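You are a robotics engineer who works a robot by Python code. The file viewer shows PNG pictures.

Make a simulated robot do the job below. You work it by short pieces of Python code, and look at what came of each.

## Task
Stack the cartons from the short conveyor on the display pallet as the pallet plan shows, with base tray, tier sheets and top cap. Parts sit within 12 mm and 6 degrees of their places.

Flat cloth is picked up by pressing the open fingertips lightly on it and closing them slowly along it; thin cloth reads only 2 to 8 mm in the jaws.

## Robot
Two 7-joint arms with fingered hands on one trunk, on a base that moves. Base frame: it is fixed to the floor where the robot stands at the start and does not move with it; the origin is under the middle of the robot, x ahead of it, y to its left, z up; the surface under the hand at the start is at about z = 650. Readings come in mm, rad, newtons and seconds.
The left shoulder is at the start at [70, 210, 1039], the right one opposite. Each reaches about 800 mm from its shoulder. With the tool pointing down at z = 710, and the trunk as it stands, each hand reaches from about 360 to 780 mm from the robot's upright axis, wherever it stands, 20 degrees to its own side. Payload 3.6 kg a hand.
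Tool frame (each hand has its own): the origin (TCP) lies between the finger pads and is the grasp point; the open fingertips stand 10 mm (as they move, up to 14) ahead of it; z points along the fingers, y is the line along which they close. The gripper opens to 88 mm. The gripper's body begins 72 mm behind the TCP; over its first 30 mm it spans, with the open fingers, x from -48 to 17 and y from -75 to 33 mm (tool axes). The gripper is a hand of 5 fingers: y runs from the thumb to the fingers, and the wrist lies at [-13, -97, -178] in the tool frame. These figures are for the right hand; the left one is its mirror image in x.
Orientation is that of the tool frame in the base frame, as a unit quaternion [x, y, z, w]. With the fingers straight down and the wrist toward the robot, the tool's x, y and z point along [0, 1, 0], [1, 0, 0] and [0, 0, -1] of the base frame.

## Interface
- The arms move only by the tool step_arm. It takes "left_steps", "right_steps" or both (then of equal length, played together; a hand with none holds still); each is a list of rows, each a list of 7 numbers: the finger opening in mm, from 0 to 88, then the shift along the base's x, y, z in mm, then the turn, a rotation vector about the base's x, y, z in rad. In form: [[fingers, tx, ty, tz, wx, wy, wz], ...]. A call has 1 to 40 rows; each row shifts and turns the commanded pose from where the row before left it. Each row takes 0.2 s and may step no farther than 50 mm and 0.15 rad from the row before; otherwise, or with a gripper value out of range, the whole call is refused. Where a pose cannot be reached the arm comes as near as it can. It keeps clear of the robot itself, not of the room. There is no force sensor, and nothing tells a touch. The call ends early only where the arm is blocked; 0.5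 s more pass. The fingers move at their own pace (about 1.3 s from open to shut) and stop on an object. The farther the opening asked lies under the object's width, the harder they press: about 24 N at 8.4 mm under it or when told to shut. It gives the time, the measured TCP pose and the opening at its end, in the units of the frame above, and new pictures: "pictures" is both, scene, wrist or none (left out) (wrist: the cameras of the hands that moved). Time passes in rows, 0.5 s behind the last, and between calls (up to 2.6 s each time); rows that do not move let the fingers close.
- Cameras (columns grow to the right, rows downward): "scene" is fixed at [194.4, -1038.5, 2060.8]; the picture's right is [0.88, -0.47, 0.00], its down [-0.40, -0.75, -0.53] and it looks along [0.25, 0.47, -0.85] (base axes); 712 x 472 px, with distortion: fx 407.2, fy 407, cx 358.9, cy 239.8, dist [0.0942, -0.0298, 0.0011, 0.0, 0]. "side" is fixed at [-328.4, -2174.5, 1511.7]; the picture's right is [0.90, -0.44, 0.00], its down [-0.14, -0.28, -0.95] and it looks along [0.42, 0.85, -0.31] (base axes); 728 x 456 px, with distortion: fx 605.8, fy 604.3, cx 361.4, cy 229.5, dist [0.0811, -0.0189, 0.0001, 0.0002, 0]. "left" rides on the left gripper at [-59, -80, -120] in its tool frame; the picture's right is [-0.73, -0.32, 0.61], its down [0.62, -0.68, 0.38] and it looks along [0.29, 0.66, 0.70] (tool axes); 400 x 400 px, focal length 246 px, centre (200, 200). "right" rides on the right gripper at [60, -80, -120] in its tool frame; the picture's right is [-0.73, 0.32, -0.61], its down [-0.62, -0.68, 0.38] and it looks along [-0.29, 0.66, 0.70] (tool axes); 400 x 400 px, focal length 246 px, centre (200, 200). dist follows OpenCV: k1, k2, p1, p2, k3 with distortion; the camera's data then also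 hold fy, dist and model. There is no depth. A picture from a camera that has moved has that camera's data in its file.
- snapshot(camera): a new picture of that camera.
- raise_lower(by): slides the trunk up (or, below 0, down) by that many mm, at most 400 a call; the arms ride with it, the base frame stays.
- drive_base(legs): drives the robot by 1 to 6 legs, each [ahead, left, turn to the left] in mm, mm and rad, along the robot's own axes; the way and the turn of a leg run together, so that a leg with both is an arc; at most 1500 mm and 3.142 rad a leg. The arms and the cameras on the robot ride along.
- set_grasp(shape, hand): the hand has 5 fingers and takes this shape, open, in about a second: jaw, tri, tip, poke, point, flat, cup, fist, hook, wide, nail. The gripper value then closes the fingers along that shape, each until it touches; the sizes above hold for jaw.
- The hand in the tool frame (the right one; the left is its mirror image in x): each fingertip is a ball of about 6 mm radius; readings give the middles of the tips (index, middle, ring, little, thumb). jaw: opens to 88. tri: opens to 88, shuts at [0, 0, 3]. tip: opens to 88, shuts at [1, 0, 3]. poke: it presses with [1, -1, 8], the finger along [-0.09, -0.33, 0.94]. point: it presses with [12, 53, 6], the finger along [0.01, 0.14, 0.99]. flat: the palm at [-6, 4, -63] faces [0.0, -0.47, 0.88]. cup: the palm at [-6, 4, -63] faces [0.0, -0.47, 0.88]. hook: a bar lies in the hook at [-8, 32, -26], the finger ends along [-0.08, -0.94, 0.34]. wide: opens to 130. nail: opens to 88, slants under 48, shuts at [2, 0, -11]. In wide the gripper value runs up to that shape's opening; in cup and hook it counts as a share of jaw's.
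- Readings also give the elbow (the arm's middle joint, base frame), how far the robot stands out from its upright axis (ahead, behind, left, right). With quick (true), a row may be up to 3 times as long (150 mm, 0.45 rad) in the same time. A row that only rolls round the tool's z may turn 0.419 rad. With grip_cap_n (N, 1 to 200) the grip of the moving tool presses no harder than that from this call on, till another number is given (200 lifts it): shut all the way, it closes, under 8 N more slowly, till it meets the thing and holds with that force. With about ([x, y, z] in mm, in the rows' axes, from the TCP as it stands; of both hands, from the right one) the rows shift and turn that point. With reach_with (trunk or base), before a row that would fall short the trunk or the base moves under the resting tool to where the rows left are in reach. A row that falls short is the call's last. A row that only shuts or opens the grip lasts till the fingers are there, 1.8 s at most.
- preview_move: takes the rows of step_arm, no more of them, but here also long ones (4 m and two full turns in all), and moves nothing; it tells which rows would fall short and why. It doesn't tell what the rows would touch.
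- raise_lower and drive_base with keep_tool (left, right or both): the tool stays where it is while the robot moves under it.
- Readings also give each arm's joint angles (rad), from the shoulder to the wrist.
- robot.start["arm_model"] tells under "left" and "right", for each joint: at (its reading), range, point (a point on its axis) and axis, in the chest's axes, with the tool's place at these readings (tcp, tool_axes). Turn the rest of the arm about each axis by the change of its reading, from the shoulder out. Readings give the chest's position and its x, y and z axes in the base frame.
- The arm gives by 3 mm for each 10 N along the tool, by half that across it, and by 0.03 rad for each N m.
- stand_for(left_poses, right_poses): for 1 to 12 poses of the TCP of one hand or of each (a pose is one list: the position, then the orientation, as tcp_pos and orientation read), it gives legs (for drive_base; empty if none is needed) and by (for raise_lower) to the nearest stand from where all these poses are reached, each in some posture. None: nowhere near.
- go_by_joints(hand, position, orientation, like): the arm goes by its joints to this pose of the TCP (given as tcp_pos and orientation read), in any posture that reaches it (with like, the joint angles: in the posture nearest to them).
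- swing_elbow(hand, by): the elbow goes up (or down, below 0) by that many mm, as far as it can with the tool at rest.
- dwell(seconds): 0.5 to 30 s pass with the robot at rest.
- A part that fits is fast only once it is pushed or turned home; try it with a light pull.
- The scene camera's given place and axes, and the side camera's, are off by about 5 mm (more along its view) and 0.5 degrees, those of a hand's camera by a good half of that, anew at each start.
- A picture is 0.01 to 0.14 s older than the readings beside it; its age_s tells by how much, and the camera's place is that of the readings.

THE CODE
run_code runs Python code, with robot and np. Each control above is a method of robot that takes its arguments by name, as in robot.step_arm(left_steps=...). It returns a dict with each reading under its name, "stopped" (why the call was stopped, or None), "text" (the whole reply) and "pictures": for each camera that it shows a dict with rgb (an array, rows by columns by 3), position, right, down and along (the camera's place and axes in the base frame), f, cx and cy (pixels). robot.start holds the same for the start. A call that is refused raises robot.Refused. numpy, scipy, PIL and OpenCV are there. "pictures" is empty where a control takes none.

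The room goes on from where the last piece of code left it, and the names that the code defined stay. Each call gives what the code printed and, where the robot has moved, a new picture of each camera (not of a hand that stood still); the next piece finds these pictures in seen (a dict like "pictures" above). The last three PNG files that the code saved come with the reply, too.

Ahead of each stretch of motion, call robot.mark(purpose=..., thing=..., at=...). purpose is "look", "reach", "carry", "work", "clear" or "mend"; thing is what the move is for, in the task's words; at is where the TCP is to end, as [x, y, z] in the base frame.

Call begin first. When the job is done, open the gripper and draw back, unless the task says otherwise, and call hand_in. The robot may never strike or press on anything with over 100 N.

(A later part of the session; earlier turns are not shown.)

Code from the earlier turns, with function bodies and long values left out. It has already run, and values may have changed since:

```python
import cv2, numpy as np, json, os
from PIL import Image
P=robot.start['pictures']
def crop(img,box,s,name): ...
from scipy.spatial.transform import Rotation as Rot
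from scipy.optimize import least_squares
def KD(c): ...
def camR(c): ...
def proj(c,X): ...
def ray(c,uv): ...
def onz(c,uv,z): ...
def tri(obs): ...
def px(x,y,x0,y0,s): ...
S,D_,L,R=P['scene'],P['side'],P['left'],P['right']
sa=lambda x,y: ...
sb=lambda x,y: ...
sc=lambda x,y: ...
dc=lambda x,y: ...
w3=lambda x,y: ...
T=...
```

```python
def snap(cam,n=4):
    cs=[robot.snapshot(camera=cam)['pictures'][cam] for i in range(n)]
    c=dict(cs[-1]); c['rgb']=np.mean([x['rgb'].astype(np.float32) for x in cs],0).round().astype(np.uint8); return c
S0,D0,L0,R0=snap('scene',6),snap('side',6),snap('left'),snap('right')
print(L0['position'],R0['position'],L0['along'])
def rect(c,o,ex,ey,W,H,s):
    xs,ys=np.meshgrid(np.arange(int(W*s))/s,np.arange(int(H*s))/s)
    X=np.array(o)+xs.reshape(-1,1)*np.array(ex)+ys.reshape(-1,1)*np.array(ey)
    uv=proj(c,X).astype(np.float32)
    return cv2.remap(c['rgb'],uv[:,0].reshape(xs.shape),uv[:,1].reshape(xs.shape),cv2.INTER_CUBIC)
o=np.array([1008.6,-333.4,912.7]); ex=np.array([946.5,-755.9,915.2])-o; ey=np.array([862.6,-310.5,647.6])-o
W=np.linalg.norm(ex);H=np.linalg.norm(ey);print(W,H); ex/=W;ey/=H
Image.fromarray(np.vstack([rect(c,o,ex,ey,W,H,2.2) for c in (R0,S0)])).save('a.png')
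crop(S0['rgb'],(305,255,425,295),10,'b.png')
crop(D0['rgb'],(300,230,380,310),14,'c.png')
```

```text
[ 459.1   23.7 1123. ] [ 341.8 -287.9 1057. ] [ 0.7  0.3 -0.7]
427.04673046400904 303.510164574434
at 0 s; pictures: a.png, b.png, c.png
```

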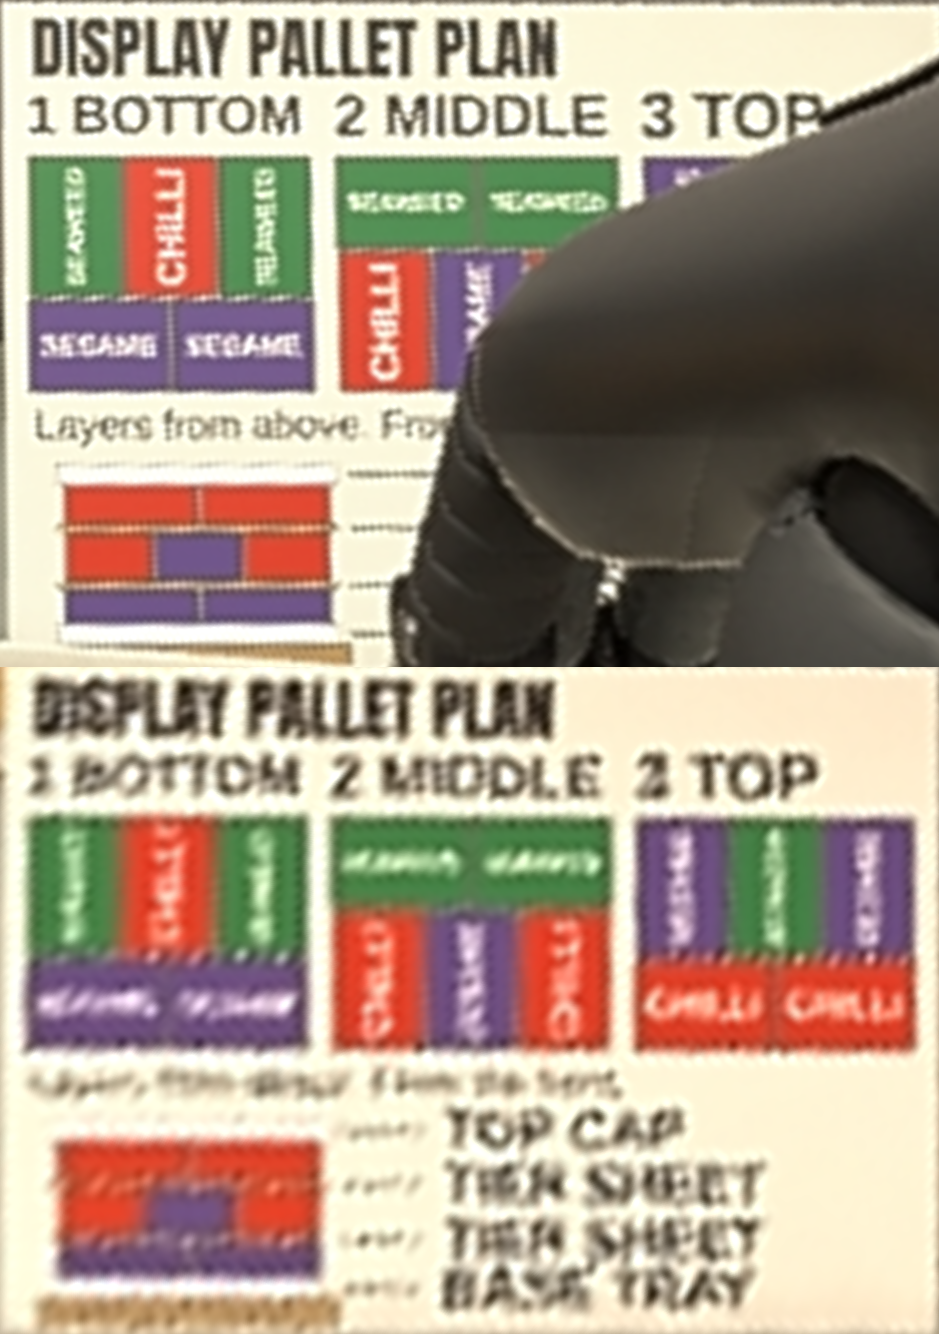

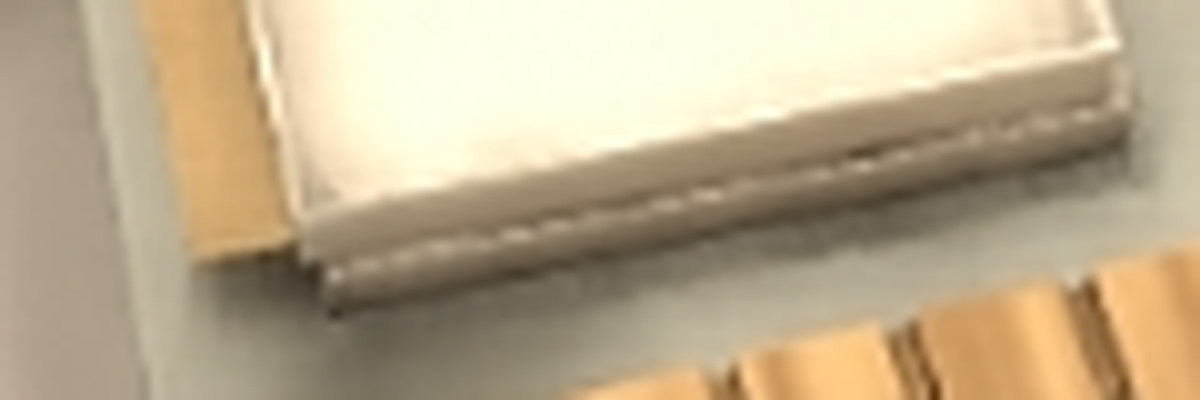

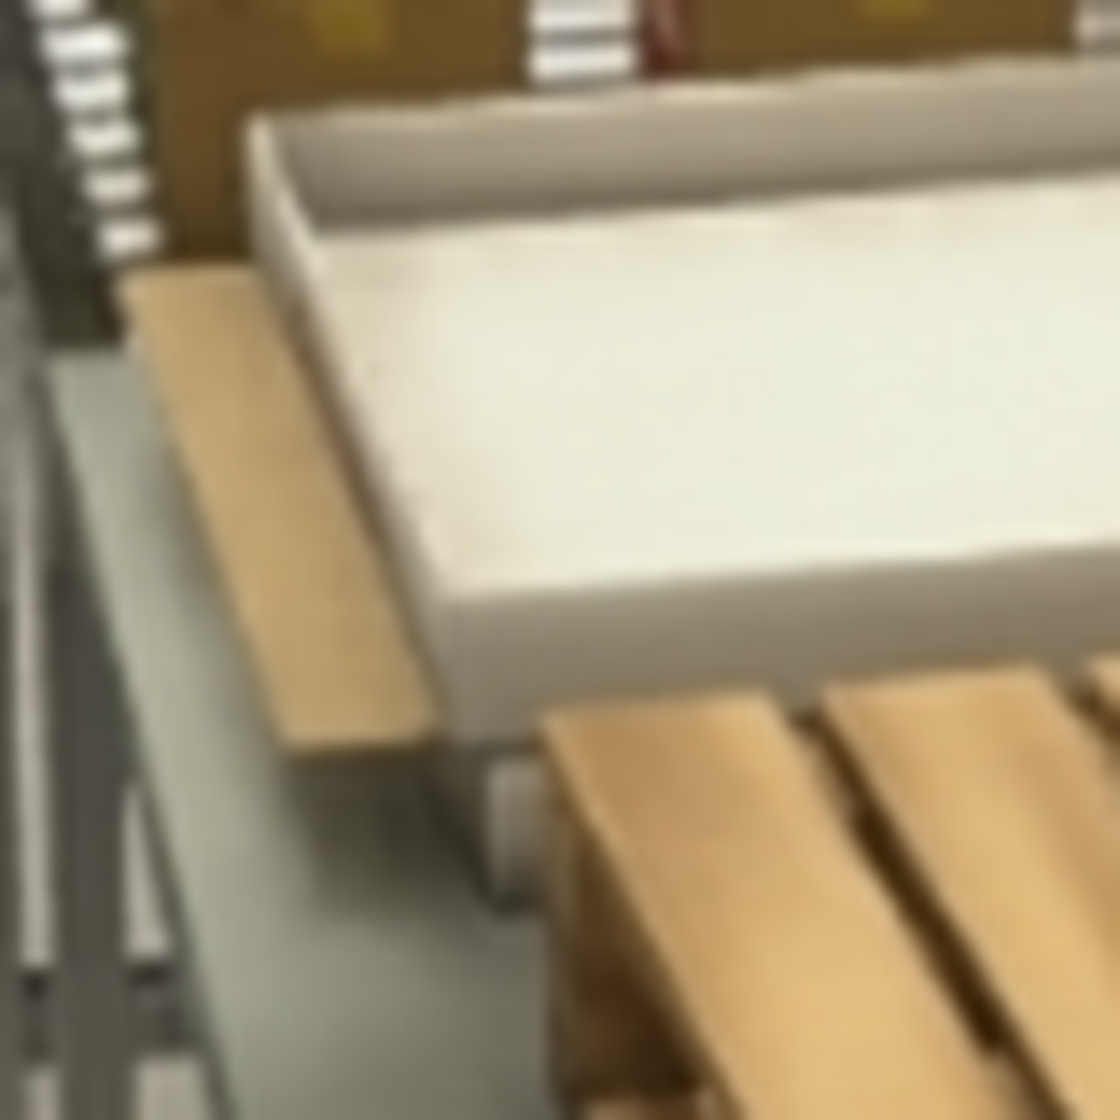

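```python
import copy
def adj(c,d,hand=False):
    # d: dpos (camera axes, mm), drot (camera axes, rad)
    Rm=camR(c); c2=dict(c)
    c2['position']=np.array(c['position'])+Rm.T@d[:3]
    R2=Rot.from_rotvec(d[3:]).as_matrix().T@Rm
    c2['right'],c2['down'],c2['along']=R2
    return c2
def boxpts(cx,cy,yaw,du,dv,z0,z1):
    u=np.array([np.cos(yaw),np.sin(yaw),0]); v=np.array([-np.sin(yaw),np.cos(yaw),0]); o={}
    for a,su in (('n',-1),('f',1)):
        for b,sv in (('r',-1),('l',1)):
            for t,z in (('t',z1),('b',z0)):
                o[a+b+t]=np.array([cx,cy,z])+su*du/2*u+sv*dv/2*v
    return o
th=-0.28
par=dict(W=112,Ln=175,H=80,zc=655,zt=650,
 tray_x=632,tray_y=-260,tray_a=th,tray_u=315,tray_v=375,tray_z=727,tray_h=38,
 pal_x=520,pal_y=-730,pal_a=-.22,pal_u=325,pal_v=400,pal_z=737,
 sh_x=580,sh_y=-245,sh_a=th,sh_z=688,sh_v=360,
 tab_x=745,tab_y=-545,tab_a=th,tab_u=800,tab_v=940)
for n,(x,y) in dict(g1=(630,135),r1=(787,92),p1=(945,45),g2=(710,400),r2=(870,360),p2=(1025,310)).items():
    par[n+'_x']=x;par[n+'_y']=y;par[n+'_a']=th
for n,X in dict(ptl=[1008.6,-333.4,912.7],ptr=[946.5,-755.9,915.2],pbl=[862.6,-310.5,647.6],pbr=[802.8,-731.7,649.9]).items():
    for i in range(3): par[n+'_%d'%i]=X[i]
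for c in ('scene','side','left','right'):
    for i in range(6): par[c+'%d'%i]=0.
def model(p):
    M={}
    def add(n,o):
        for k,v in o.items(): M[n+'.'+k]=v
    for n in ('g1','r1','p1','g2','r2','p2'):
        add(n,boxpts(p[n+'_x'],p[n+'_y'],p[n+'_a'],p['W'],p['Ln'],p['zc'],p['zc']+int(n[1])*p['H']+p['H']))
        add(n+'m',boxpts(p[n+'_x'],p[n+'_y'],p[n+'_a'],p['W'],p['Ln'],p['zc']+int(n[1])*p['H'],p['zc']+int(n[1])*p['H']+p['H']))
    add('tray',boxpts(p['tray_x'],p['tray_y'],p['tray_a'],p['tray_u'],p['tray_v'],p['tray_z']-p['tray_h'],p['tray_z']))
    add('pal',boxpts(p['pal_x'],p['pal_y'],p['pal_a'],p['pal_u'],p['pal_v'],p['zt'],p['pal_z']))
    add('sh',boxpts(p['sh_x'],p['sh_y'],p['sh_a'],300,p['sh_v'],p['sh_z']-3,p['sh_z']))
    add('tab',boxpts(p['tab_x'],p['tab_y'],p['tab_a'],p['tab_u'],p['tab_v'],p['zt']-25,p['zt']))
    for n in ('ptl','ptr','pbl','pbr'): M[n]=np.array([p[n+'_%d'%i] for i in range(3)])
    return M
views={'S':(S0,'scene'),'D':(D0,'side'),'L':(L0,'left'),'R':(R0,'right')}
obs=[]
def O(n,**kw):
    for k,uv in kw.items(): obs.append((k,n,np.array(uv)))
O('tray.flt',S=sb(765,74),D=dc(622,499),L=w3(962,287),R=w3(357,144))
O('tray.nrt',S=sb(322,814),D=dc(248,737),R=w3(390,939))
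O('tray.frt',S=sb(976,677),D=dc(779,693)); O('tray.nlt',S=sb(177,186),D=dc(166,531))
O('tray.nrb',D=px(443,742,300,230,14))
O('sh.nrt',S=sb(237,851),D=dc(184,802),R=w3(276,1003)); O('sh.nlt',S=sb(114,257),D=dc(113,598))
O('pal.nlt',S=sc(100,211),D=dc(295,789),R=w3(561,1086)); O('pal.flt',S=sc(622,85),D=dc(850,733))
O('pal.nrt',S=sc(286,948)); O('pal.frt',S=sc(893,770)); O('pal.nlb',R=w3(462,1068),D=dc(298,958))
O('g1.frt',S=sa(381,760),L=w3(851,584)); O('g1.nrt',S=sa(198,794),L=w3(942,866)); O('g1.flt',S=sa(336,555),L=w3(558,714)); O('g1.nlt',S=sa(153,585))
O('g1.nrb',S=sa(218,968),L=w3(1028,886)); O('g1.frb',S=sa(396,943))
O('r1.frt',S=sa(657,719),L=w3(766,347),D=dc(521,341)); O('r1.nrt',S=sa(474,752),L=w3(819,492),D=dc(362,352))
O('r1.nlt',S=sa(418,542),L=w3(550,632),D=dc(327,286)); O('r1.flt',S=sa(599,516),L=w3(538,490),D=dc(478,279))
O('r1.nrb',S=sa(478,927),L=w3(918,620)); O('r1.frb',S=sa(650,903),R=w3(158,113))
O('p1.frt',S=sa(931,677),L=w3(707,195),D=dc(752,325)); O('p1.nrt',S=sa(746,708),L=w3(744,291),D=dc(598,336))
O('p1.nlt',S=sa(680,502),L=w3(531,436),D=dc(546,276)); O('p1.flt',S=sa(858,476),L=w3(523,333),D=dc(697,269))
O('p1.nrb',S=sa(730,887),R=w3(222,110)); O('p1.frb',S=sa(901,864),R=w3(340,112),D=dc(745,553))
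O('p2.frt',S=sa(836,267),L=w3(364,333),D=dc(667,131)); O('p2.nrt',S=sa(657,298),D=dc(520,140)); O('p2.nlt',S=sa(592,119),D=dc(477,93)); O('p2.flt',S=sa(765,90))
O('r2.nrt',S=sa(390,337),D=dc(306,152)); O('r2.frt',S=sa(572,305),D=dc(455,141)); O('r2.nlt',S=sa(333,153),D=dc(275,103)); O('r2.flt',S=sa(512,125))
O('g2.nrt',L=w3(312,957)); O('g2.frt',S=sa(305,343)); O('g2.nlt',S=sa(74,188)); O('g2.flt',S=sa(252,160)); O('g2m.nrb',L=w3(447,965))
O('ptl',S=px(453,97,400,160,7),R=px(562,77,160,20,5),D=px(412,91,410,185,8))
O('ptr',S=px(905,773,400,160,7),R=px(1077,776,160,20,5),D=px(910,350,410,185,8))
O('pbl',S=px(127,459,400,160,7),D=px(110,640,410,185,8)); O('pbr',S=px(472,1094,400,160,7),D=px(537,1000,410,185,8))
O('tab.nlt',S=sb(78,232),D=px(45,355,300,230,14)); O('tab.nrt',S=(344.5,442)); O('tab.frt',S=(586,389)); O('tab.flt',S=px(565,92,400,160,7),L=w3(783,118))
def camd(p,c): return np.array([p[c+'%d'%i] for i in range(6)])
def priors(p):
    r=[]
    for c in ('scene','side','left','right'):
        d=camd(p,c); k=1 if c in('scene','side') else .55
        r+=list(d/(k*np.array([3.5,3.5,7,.006,.006,.006])))
    r.append((p['zt']-650)/5)
    return r
def fit(par,model,obs,eobs=[],free=None,pri=priors,sig=0.4,esig=0.6):
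    keys=list(free or par.keys())
    grp={}
    for v,n,uv in obs: grp.setdefault(v,[]).append((n,uv))
    eg={}
    for v,a,b,uv in eobs: eg.setdefault(v,[]).append((a,b,uv))
    def res(x):
        p=dict(par); p.update(zip(keys,x)); M=model(p); r=[]
        for v,l in grp.items():
            c=adj(views[v][0],camd(p,views[v][1]))
            r+=list(((proj(c,[M[n] for n,_ in l])-np.array([uv for _,uv in l]))/sig).ravel())
        for v,l in eg.items():
            c=adj(views[v][0],camd(p,views[v][1])); Rm=camR(c)
            for a,b,nv in l:   # nv: rays in camera axes (n,3)
                A=Rm@(M[a]-c['position']); B=Rm@(M[b]-c['position']); n=np.cross(A,B); n/=np.linalg.norm(n[:2])
                r+=list(nv@n*c['f']/esig)
        return np.array(r+list(pri(p)))
    s=least_squares(res,[par[k] for k in keys],loss='soft_l1',x_scale='jac')
    p=dict(par); p.update(zip(keys,s.x))
    sd=np.sqrt(np.diag(np.linalg.pinv(s.jac.T@s.jac)))
    return p,dict(zip(keys,sd)),s
par,sd,s=fit(par,model,obs)
def show(par,sd): print('; '.join('%s %.4g(%.2g)'%(k,par[k],sd[k]) if abs(par[k])<3 else '%s %.1f(%.1f)'%(k,par[k],sd[k]) for k in sd))
show(par,sd)
M=model(par)
for v,n,uv in obs:
    e=proj(adj(views[v][0],camd(par,views[v][1])),M[n])[0]-uv
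    if np.abs(e).max()>0.8: print(v,n,e)
```

```text
W 112.8(0.6); Ln 171.6(0.9); H 82.9(0.5); zc 653.8(3.5); zt 649.5(3.3); tray_x 619.0(2.9); tray_y -266.3(2.7); tray_a -0.2582(0.0035); tray_u 312.4(1.4); tray_v 369.0(1.9); tray_z 734.5(3.1); tray_h 37.6(1.7); pal_x 513.8(2.6); pal_y -732.6(2.9); pal_a -0.2305(0.004); pal_u 318.0(1.5); pal_v 396.8(2.2); pal_z 742.7(3.0); sh_x 577.0(2.8); sh_y -255.7(3.0); sh_a -0.2585(0.0043); sh_z 694.3(3.2); sh_v 350.4(2.6); tab_x 729.7(3.3); tab_y -547.4(3.1); tab_a -0.2794(0.0028); tab_u 795.8(3.2); tab_v 937.0(3.7); g1_x 612.5(3.4); g1_y 133.4(3.0); g1_a -0.288(0.0049); r1_x 771.1(3.6); r1_y 86.5(3.1); r1_a -0.2869(0.0049); p1_x 929.1(3.8); p1_y 41.2(3.2); p1_a -0.2905(0.0059); g2_x 684.5(3.9); g2_y 383.0(3.9); g2_a -0.2557(0.0088); r2_x 842.9(4.2); r2_y 337.2(4.1); r2_a -0.2612(0.0099); p2_x 1001.3(4.4); p2_y 291.3(4.0); p2_a -0.2643(0.0088); ptl_0 992.4(3.6); ptl_1 -337.9(3.1); ptl_2 917.1(3.0); ptr_0 936.5(3.1); ptr_1 -754.5(3.2); ptr_2 917.2(3.1); pbl_0 843.7(3.8); pbl_1 -318.9(3.9); pbl_2 657.4(4.1); pbr_0 788.8(3.3); pbr_1 -734.0(3.5); pbr_2 656.5(3.8); scene0 -0.1124(3); scene1 -4.3(4.0); scene2 0.07926(4.3); scene3 -0.007976(0.0024); scene4 -0.006641(0.0024); scene5 -0.004382(0.0023); side0 -0.397(3.1); side1 -2.46(3.6); side2 -0.5342(5.9); side3 0.00105(0.0015); side4 -0.003595(0.0018); side5 0.006018(0.0027); left0 0.4978(1.8); left1 2.722(3.3); left2 6.5(3.6); left3 -0.006142(0.0038); left4 0.01227(0.0029); left5 0.001028(0.0023); right0 3.5(3.1); right1 0.5923(1.8); right2 1.783(3); right3 -0.001741(0.003); right4 0.0003546(0.0024); right5 0.00329(0.0024)
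S tray.nrt [-0.9 -0.1]
S pal.nrt [ 0.5 -0.9]
R pal.nlb [-0.5  1.3]
D pal.nlb [-0.3 -2.1]
S g1.nrt [-1.2 -0.5]
L g1.nrt [ 0.1 -8.5]
L r1.nrt [0.  1.7]
L p1.nrt [-0.2  0.9]
at 0 s; pictures: none, as the robot has not moved
```

```python
obs=[o for o in obs if not (o[0]=='L' and o[1]=='g1.nrt') and o[1]!='pal.nlb']
par,sd,s=fit(par,model,obs)
EDG=[('nlt','nrt'),('nrt','frt'),('frt','flt'),('flt','nlt'),('nlb','nrb'),('nrb','frb'),('frb','flb'),('flb','nlb'),('nlt','nlb'),('nrt','nrb'),('frt','frb'),('flt','flb')]
def overlay(c,M,names,box,s,fn,pts=[],edges=EDG):
    im=np.array(Image.fromarray(c['rgb']).crop(box).resize(((box[2]-box[0])*s,(box[3]-box[1])*s),Image.BICUBIC))
    f=lambda uv:((uv-np.array(box[:2])+.5)*s*16).astype(np.int32)
    for n in names:
        for a,b in edges:
            X=np.linspace(M[n+'.'+a],M[n+'.'+b],12)
            if ((X-c['position'])@c['along']).min()<20: continue
            cv2.polylines(im,[f(proj(c,X))],False,(0,255,255),1,cv2.LINE_AA,4)
    for X,r in pts:
        z=(X-c['position'])@c['along']
        cv2.circle(im,tuple(int(t) for t in f(proj(c,X))[0]),int(max(r*c['f']/z*s,1)*16),(255,0,255),1,cv2.LINE_AA,4)
    if fn: Image.fromarray(im).save(fn)
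    return im
def tips(st,h):
    Rm=Rot.from_quat(st[h+'_orientation']); return np.array(st[h+'_tcp_pos'])+Rm.apply(st[h+'_fingertips'])
def V(v): return adj(views[v][0],camd(par,views[v][1]))
M=model(par); st=robot.start
tp=[(x,6) for h in('left','right') for x in tips(st,h)]
names=['g1','r1','p1','g2','r2','p2','tray','pal','sh','tab']
overlay(V('L'),M,names,(0,0,400,400),3,'a.png',tp[:5]); overlay(V('R'),M,names,(0,0,400,400),3,'b.png',tp[5:]); overlay(V('S'),M,names,(270,50,480,300),5,'c.png',tp)
```

```text
at 0 s; pictures: a.png, b.png, c.png
```

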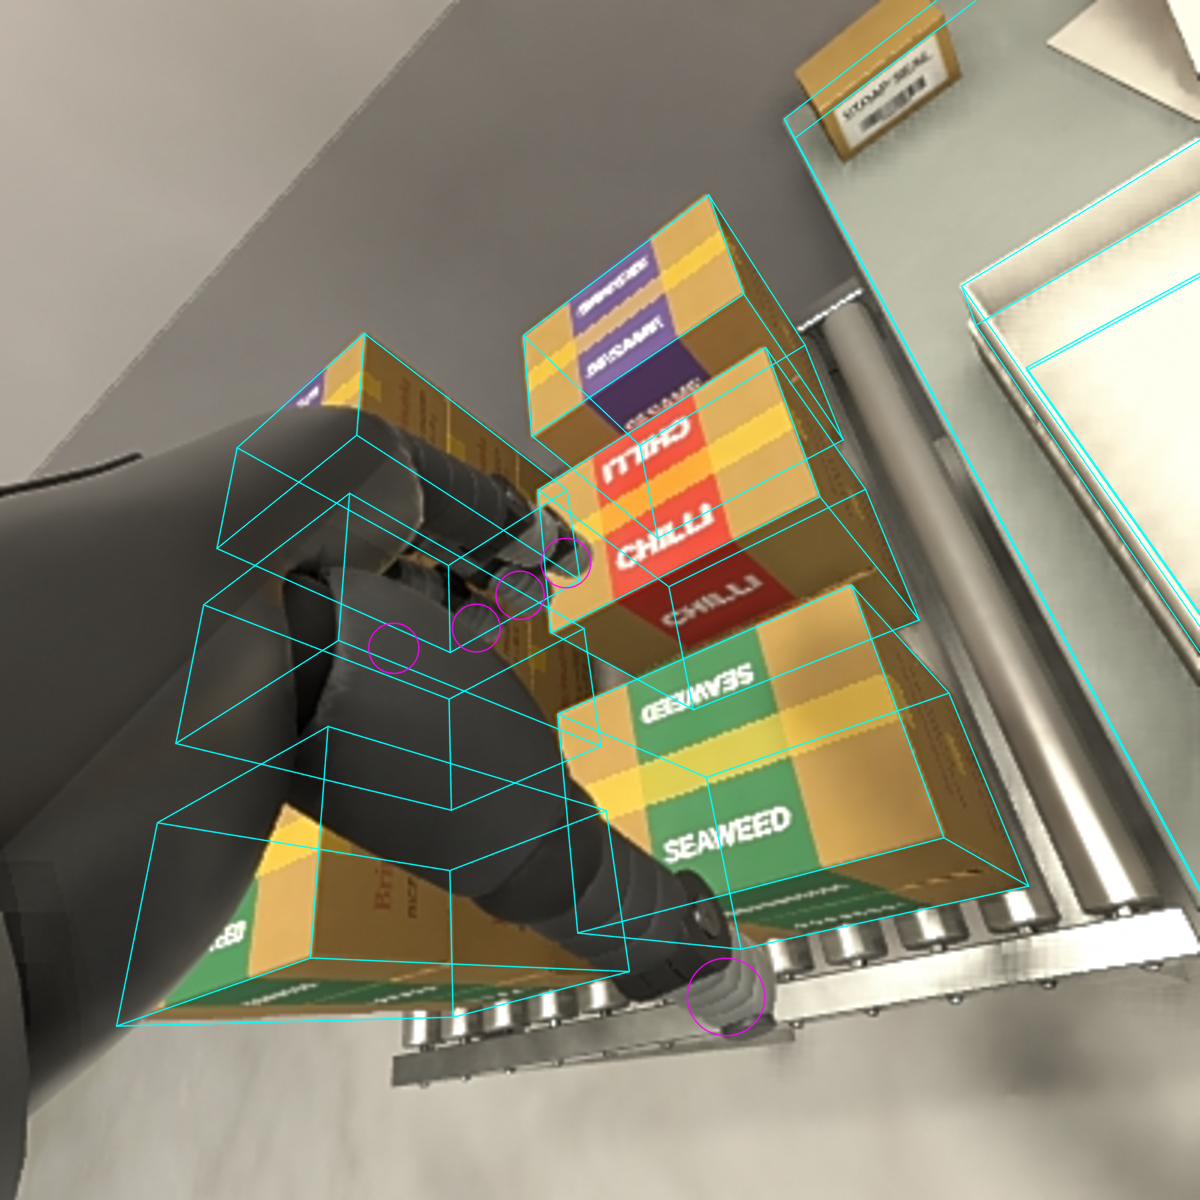

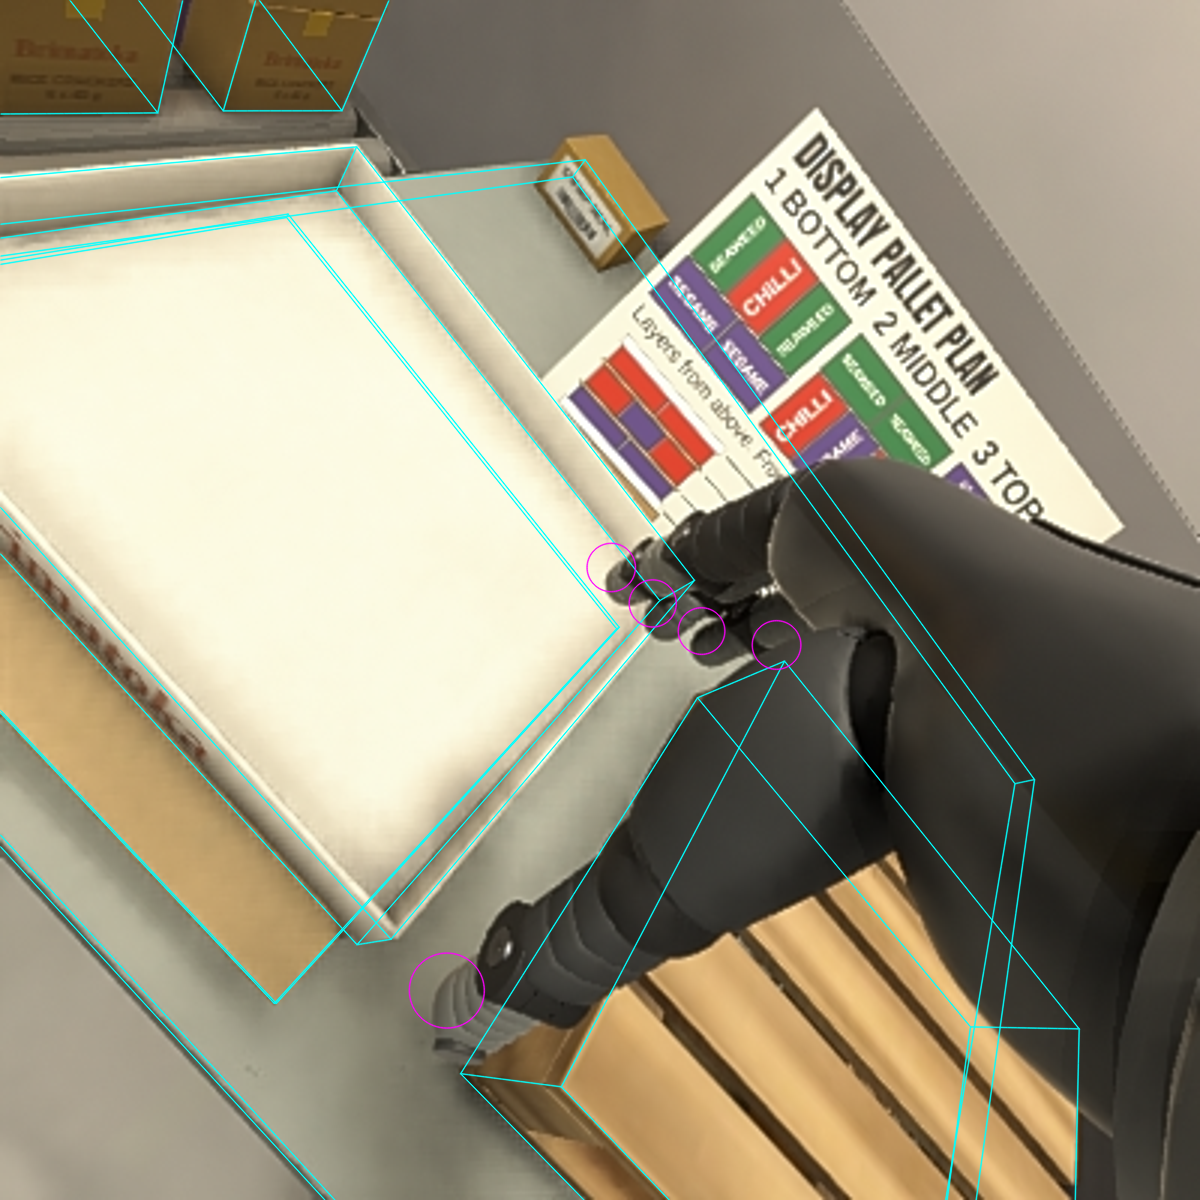

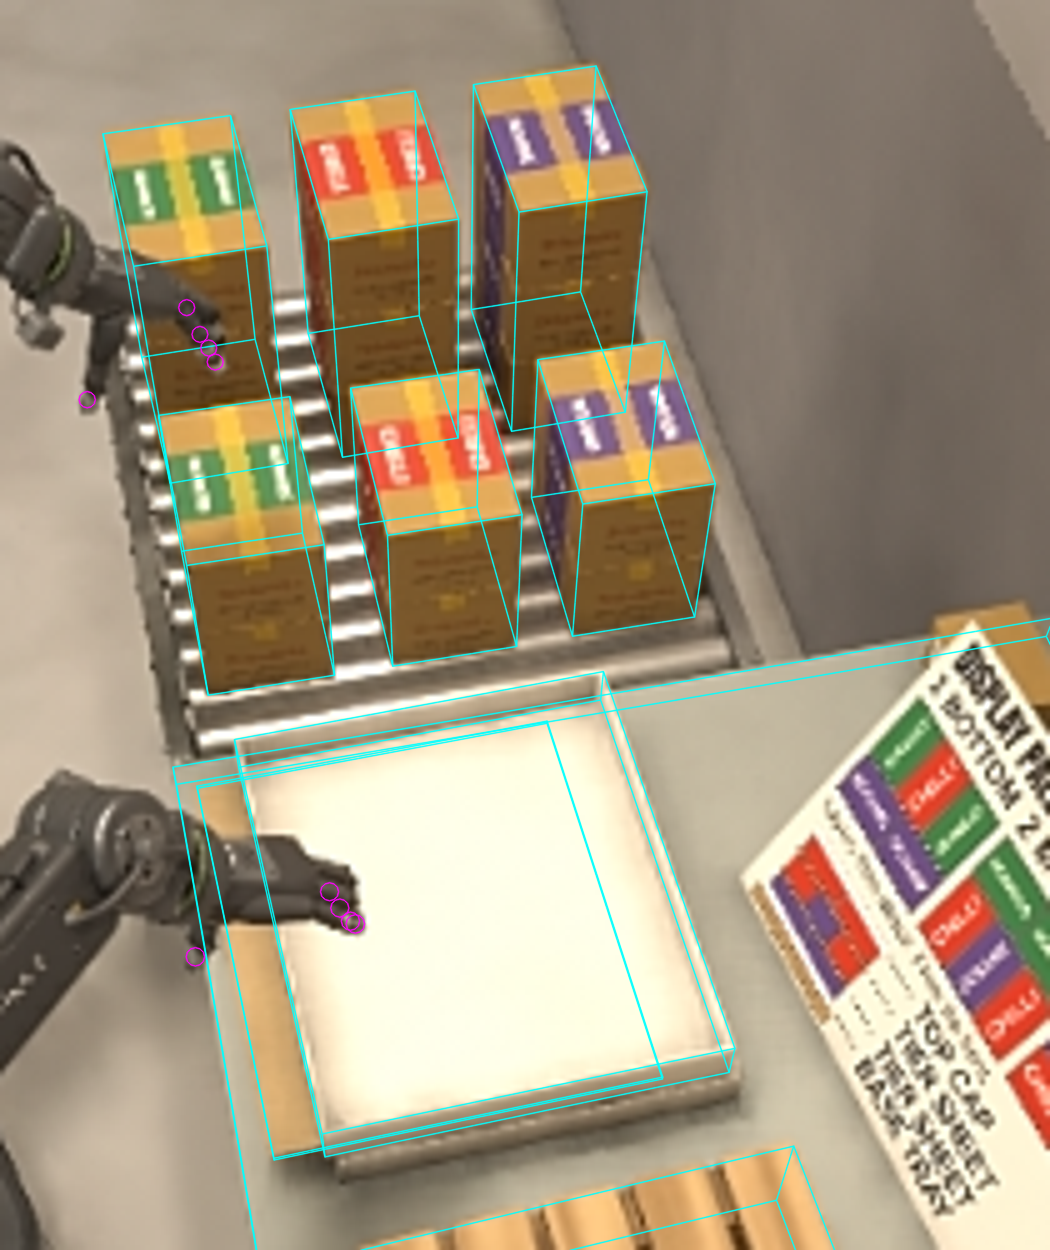

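```python
robot.mark(purpose='reach',thing='base tray',at=[572,-443,718])
r=robot.set_grasp(shape='wide',hand='left'); r=robot.set_grasp(shape='wide',hand='right'); print(r['text'])
stW=r
SW,DW,LW,RW=snap('scene'),snap('side'),snap('left'),snap('right')
tp=[(x,6) for h in('left','right') for x in tips(r,h)]
overlay(LW,M,[],(0,0,400,400),3,'a.png',tp[:5]); overlay(RW,M,[],(0,0,400,400),3,'b.png',tp[5:]); overlay(adj(DW,camd(par,'side')),M,[],(270,110,360,230),10,'c.png',tp)
```

```text
time: 1.8
left_tcp_pos: [538.1, 83.2, 1002.4]
left_orientation: [0.707, 0.707, -0.001, -0.001]
left_opening: 129.9
left_shape: wide
left_fingertips: [[-4.6, 69.6, -12.5], [8.8, 71.1, -10.0], [23.4, 71.2, -14.2], [37.8, 65.7, -31.3], [-1.1, -70.6, -11.9]]
left_joint angles: [2.018, 0.602, -1.669, 1.831, 1.354, -1.414, 1.255]
left_elbow: [314.2, 357.8, 1155.0]
right_tcp_pos: [421.8, -347.3, 937.0]
right_orientation: [0.706, 0.708, 0.0, -0.002]
right_opening: 128.5
right_shape: wide
right_fingertips: [[5.9, 69.2, -11.4], [-9.4, 69.8, -10.7], [-23.1, 70.0, -12.6], [-38.2, 61.4, -26.7], [-0.4, -70.5, -11.6]]
right_joint angles: [0.314, 1.902, -0.199, 2.278, 1.464, -0.955, 0.764]
right_elbow: [67.7, -502.5, 1136.9]
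trunk travel left (down, up): [-575.0, 365.0]
robot x, y, heading: [2.8, -0.5, 0.001]
stands out: [619.0, 267.0, 422.0, 579.0]
chest position: [2.2, 0.0, 1039.7]
chest axes: [[1.0, 0.0, -0.0022], [0.0, 1.0, 0.0009], [0.0022, -0.0009, 1.0]]
at 2 s; pictures: scene, right, left, side, a.png, b.png, c.png
```

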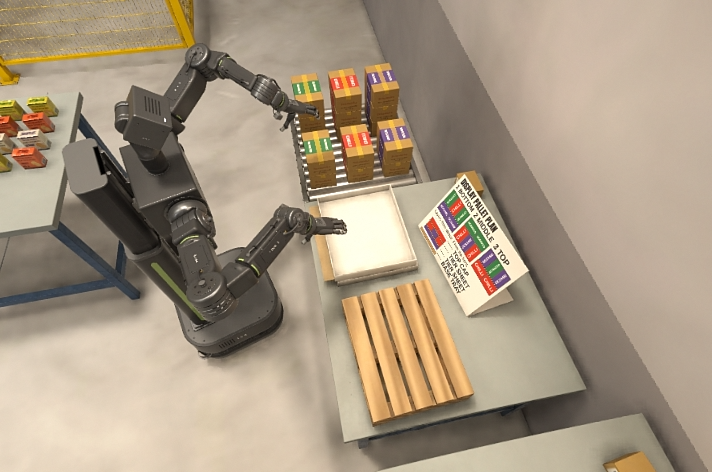

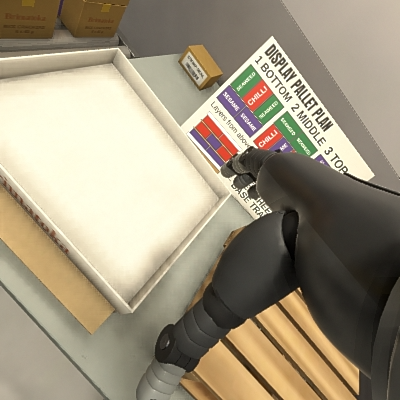

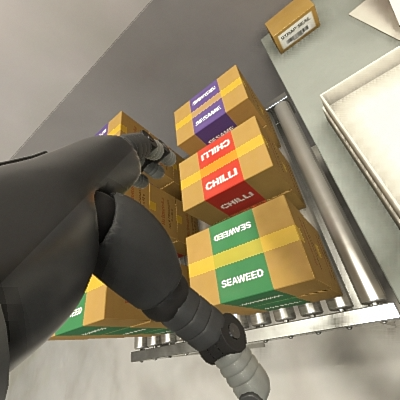

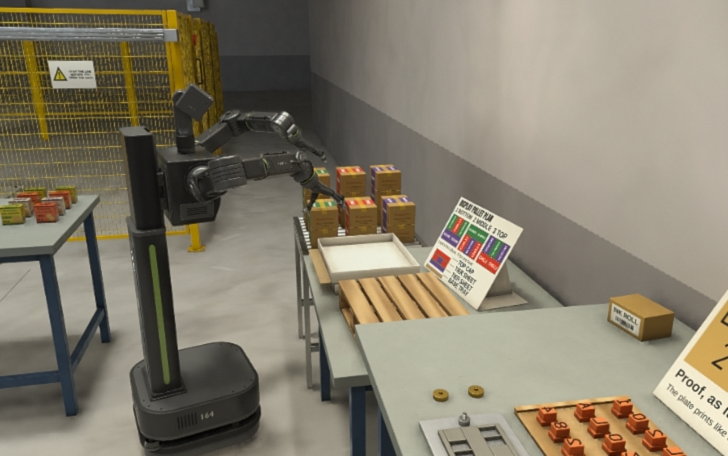

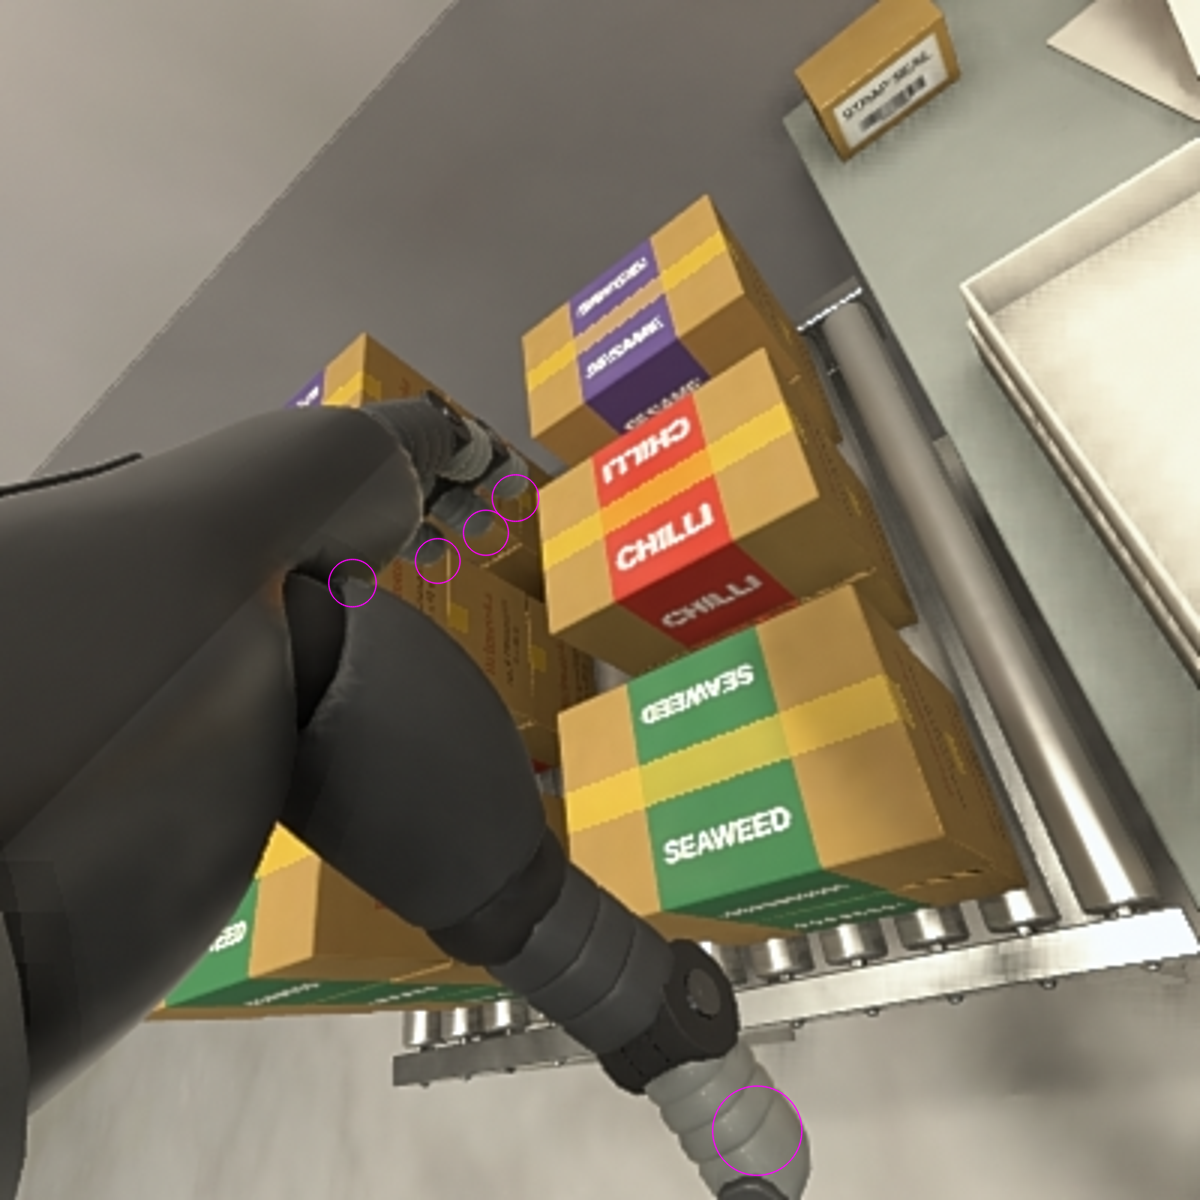

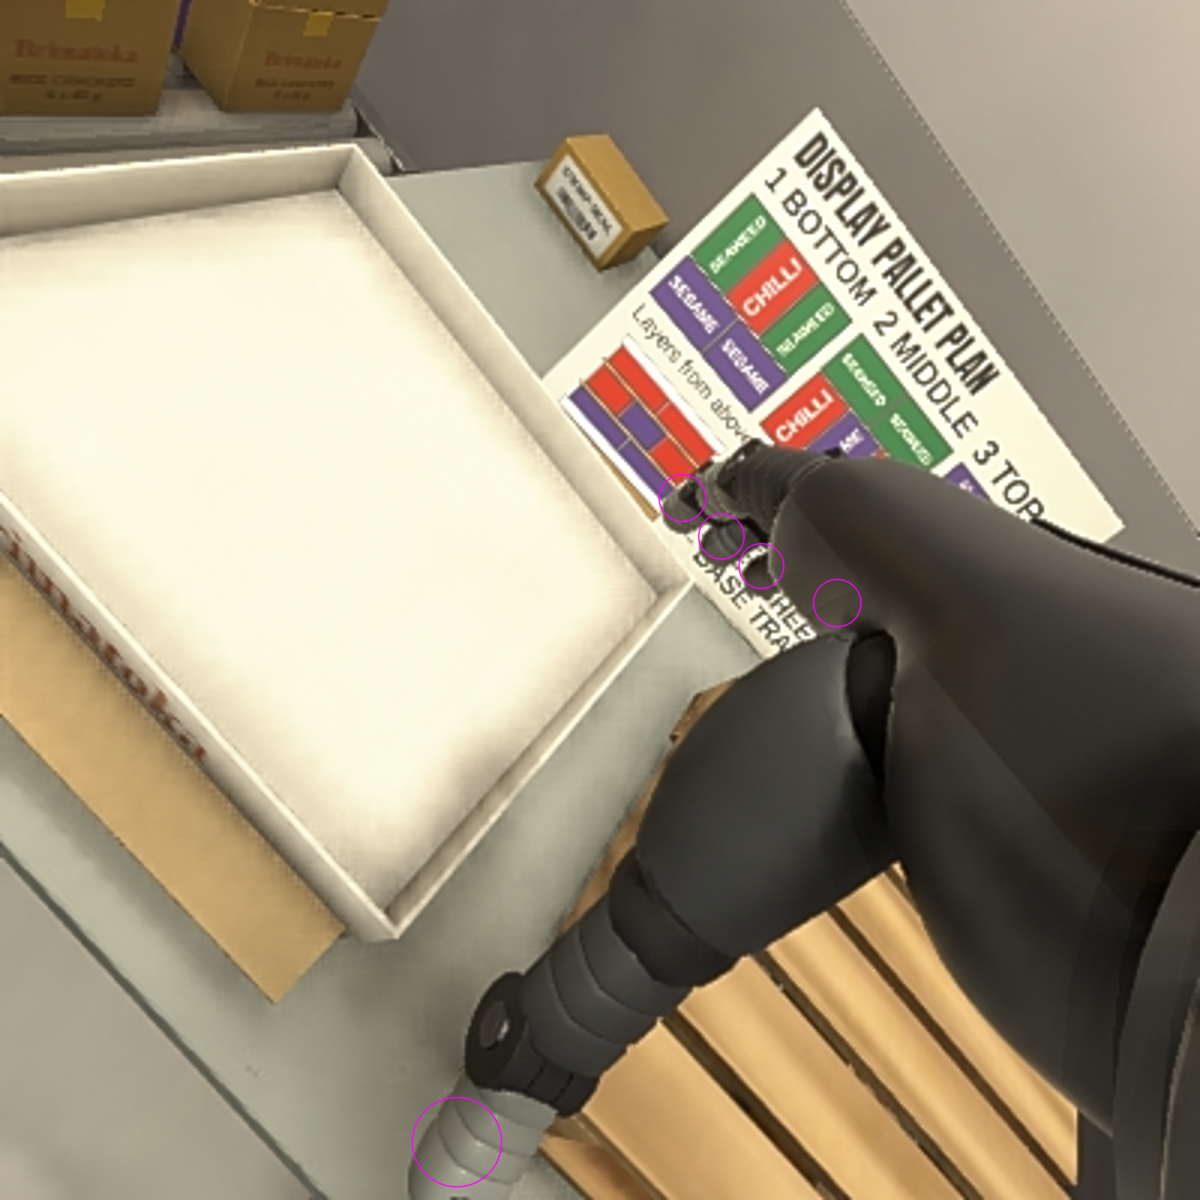

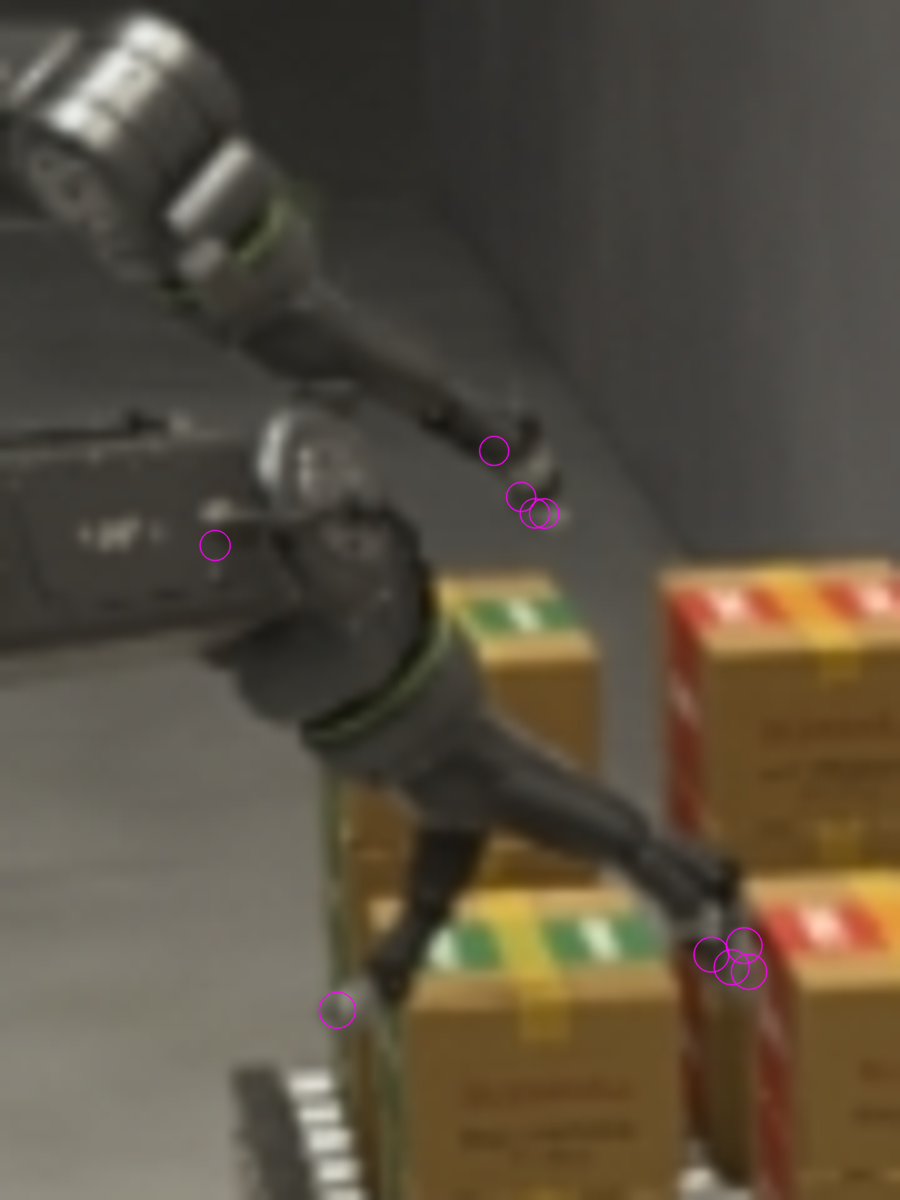

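```python
def toolrect(c,st,h,x,s=6):
    Rm=Rot.from_quat(st[h+'_orientation']).as_matrix(); t=np.array(st[h+'_tcp_pos'])
    sg=1 if h=='right' else -1
    im=rect(c,t+Rm@np.array([sg*x,-95,-95]),Rm[:,1],Rm[:,2],195,115,s).copy()
    im=np.clip(255*(im/255.)**0.6,0,255).astype(np.uint8)
    for y in range(-90,100,10): cv2.line(im,(int((y+95)*s),0),(int((y+95)*s),im.shape[0]),(0,160,255) if y else (255,0,0),1)
    for z in range(-90,20,10): cv2.line(im,(0,int((z+95)*s)),(im.shape[1],int((z+95)*s)),(0,160,255) if z else (255,0,0),1)
    for f in np.array(st[h+'_fingertips'])[[0,4]]: cv2.circle(im,(int((f[1]+95)*s),int((f[2]+95)*s)),6*s,(255,0,255),1)
    return im
Image.fromarray(np.vstack([toolrect(RW,stW,'right',3),toolrect(R0,robot.start,'right',3)])).save('a.png')
Image.fromarray(np.vstack([toolrect(LW,stW,'left',3),toolrect(L0,robot.start,'left',3)])).save('b.png')
Image.fromarray(np.vstack([toolrect(adj(DW,camd(par,'side')),stW,'right',0),toolrect(adj(SW,camd(par,'scene')),stW,'left',0)])).save('c.png')
```

```text
at 2 s; pictures: a.png, b.png, c.png
```

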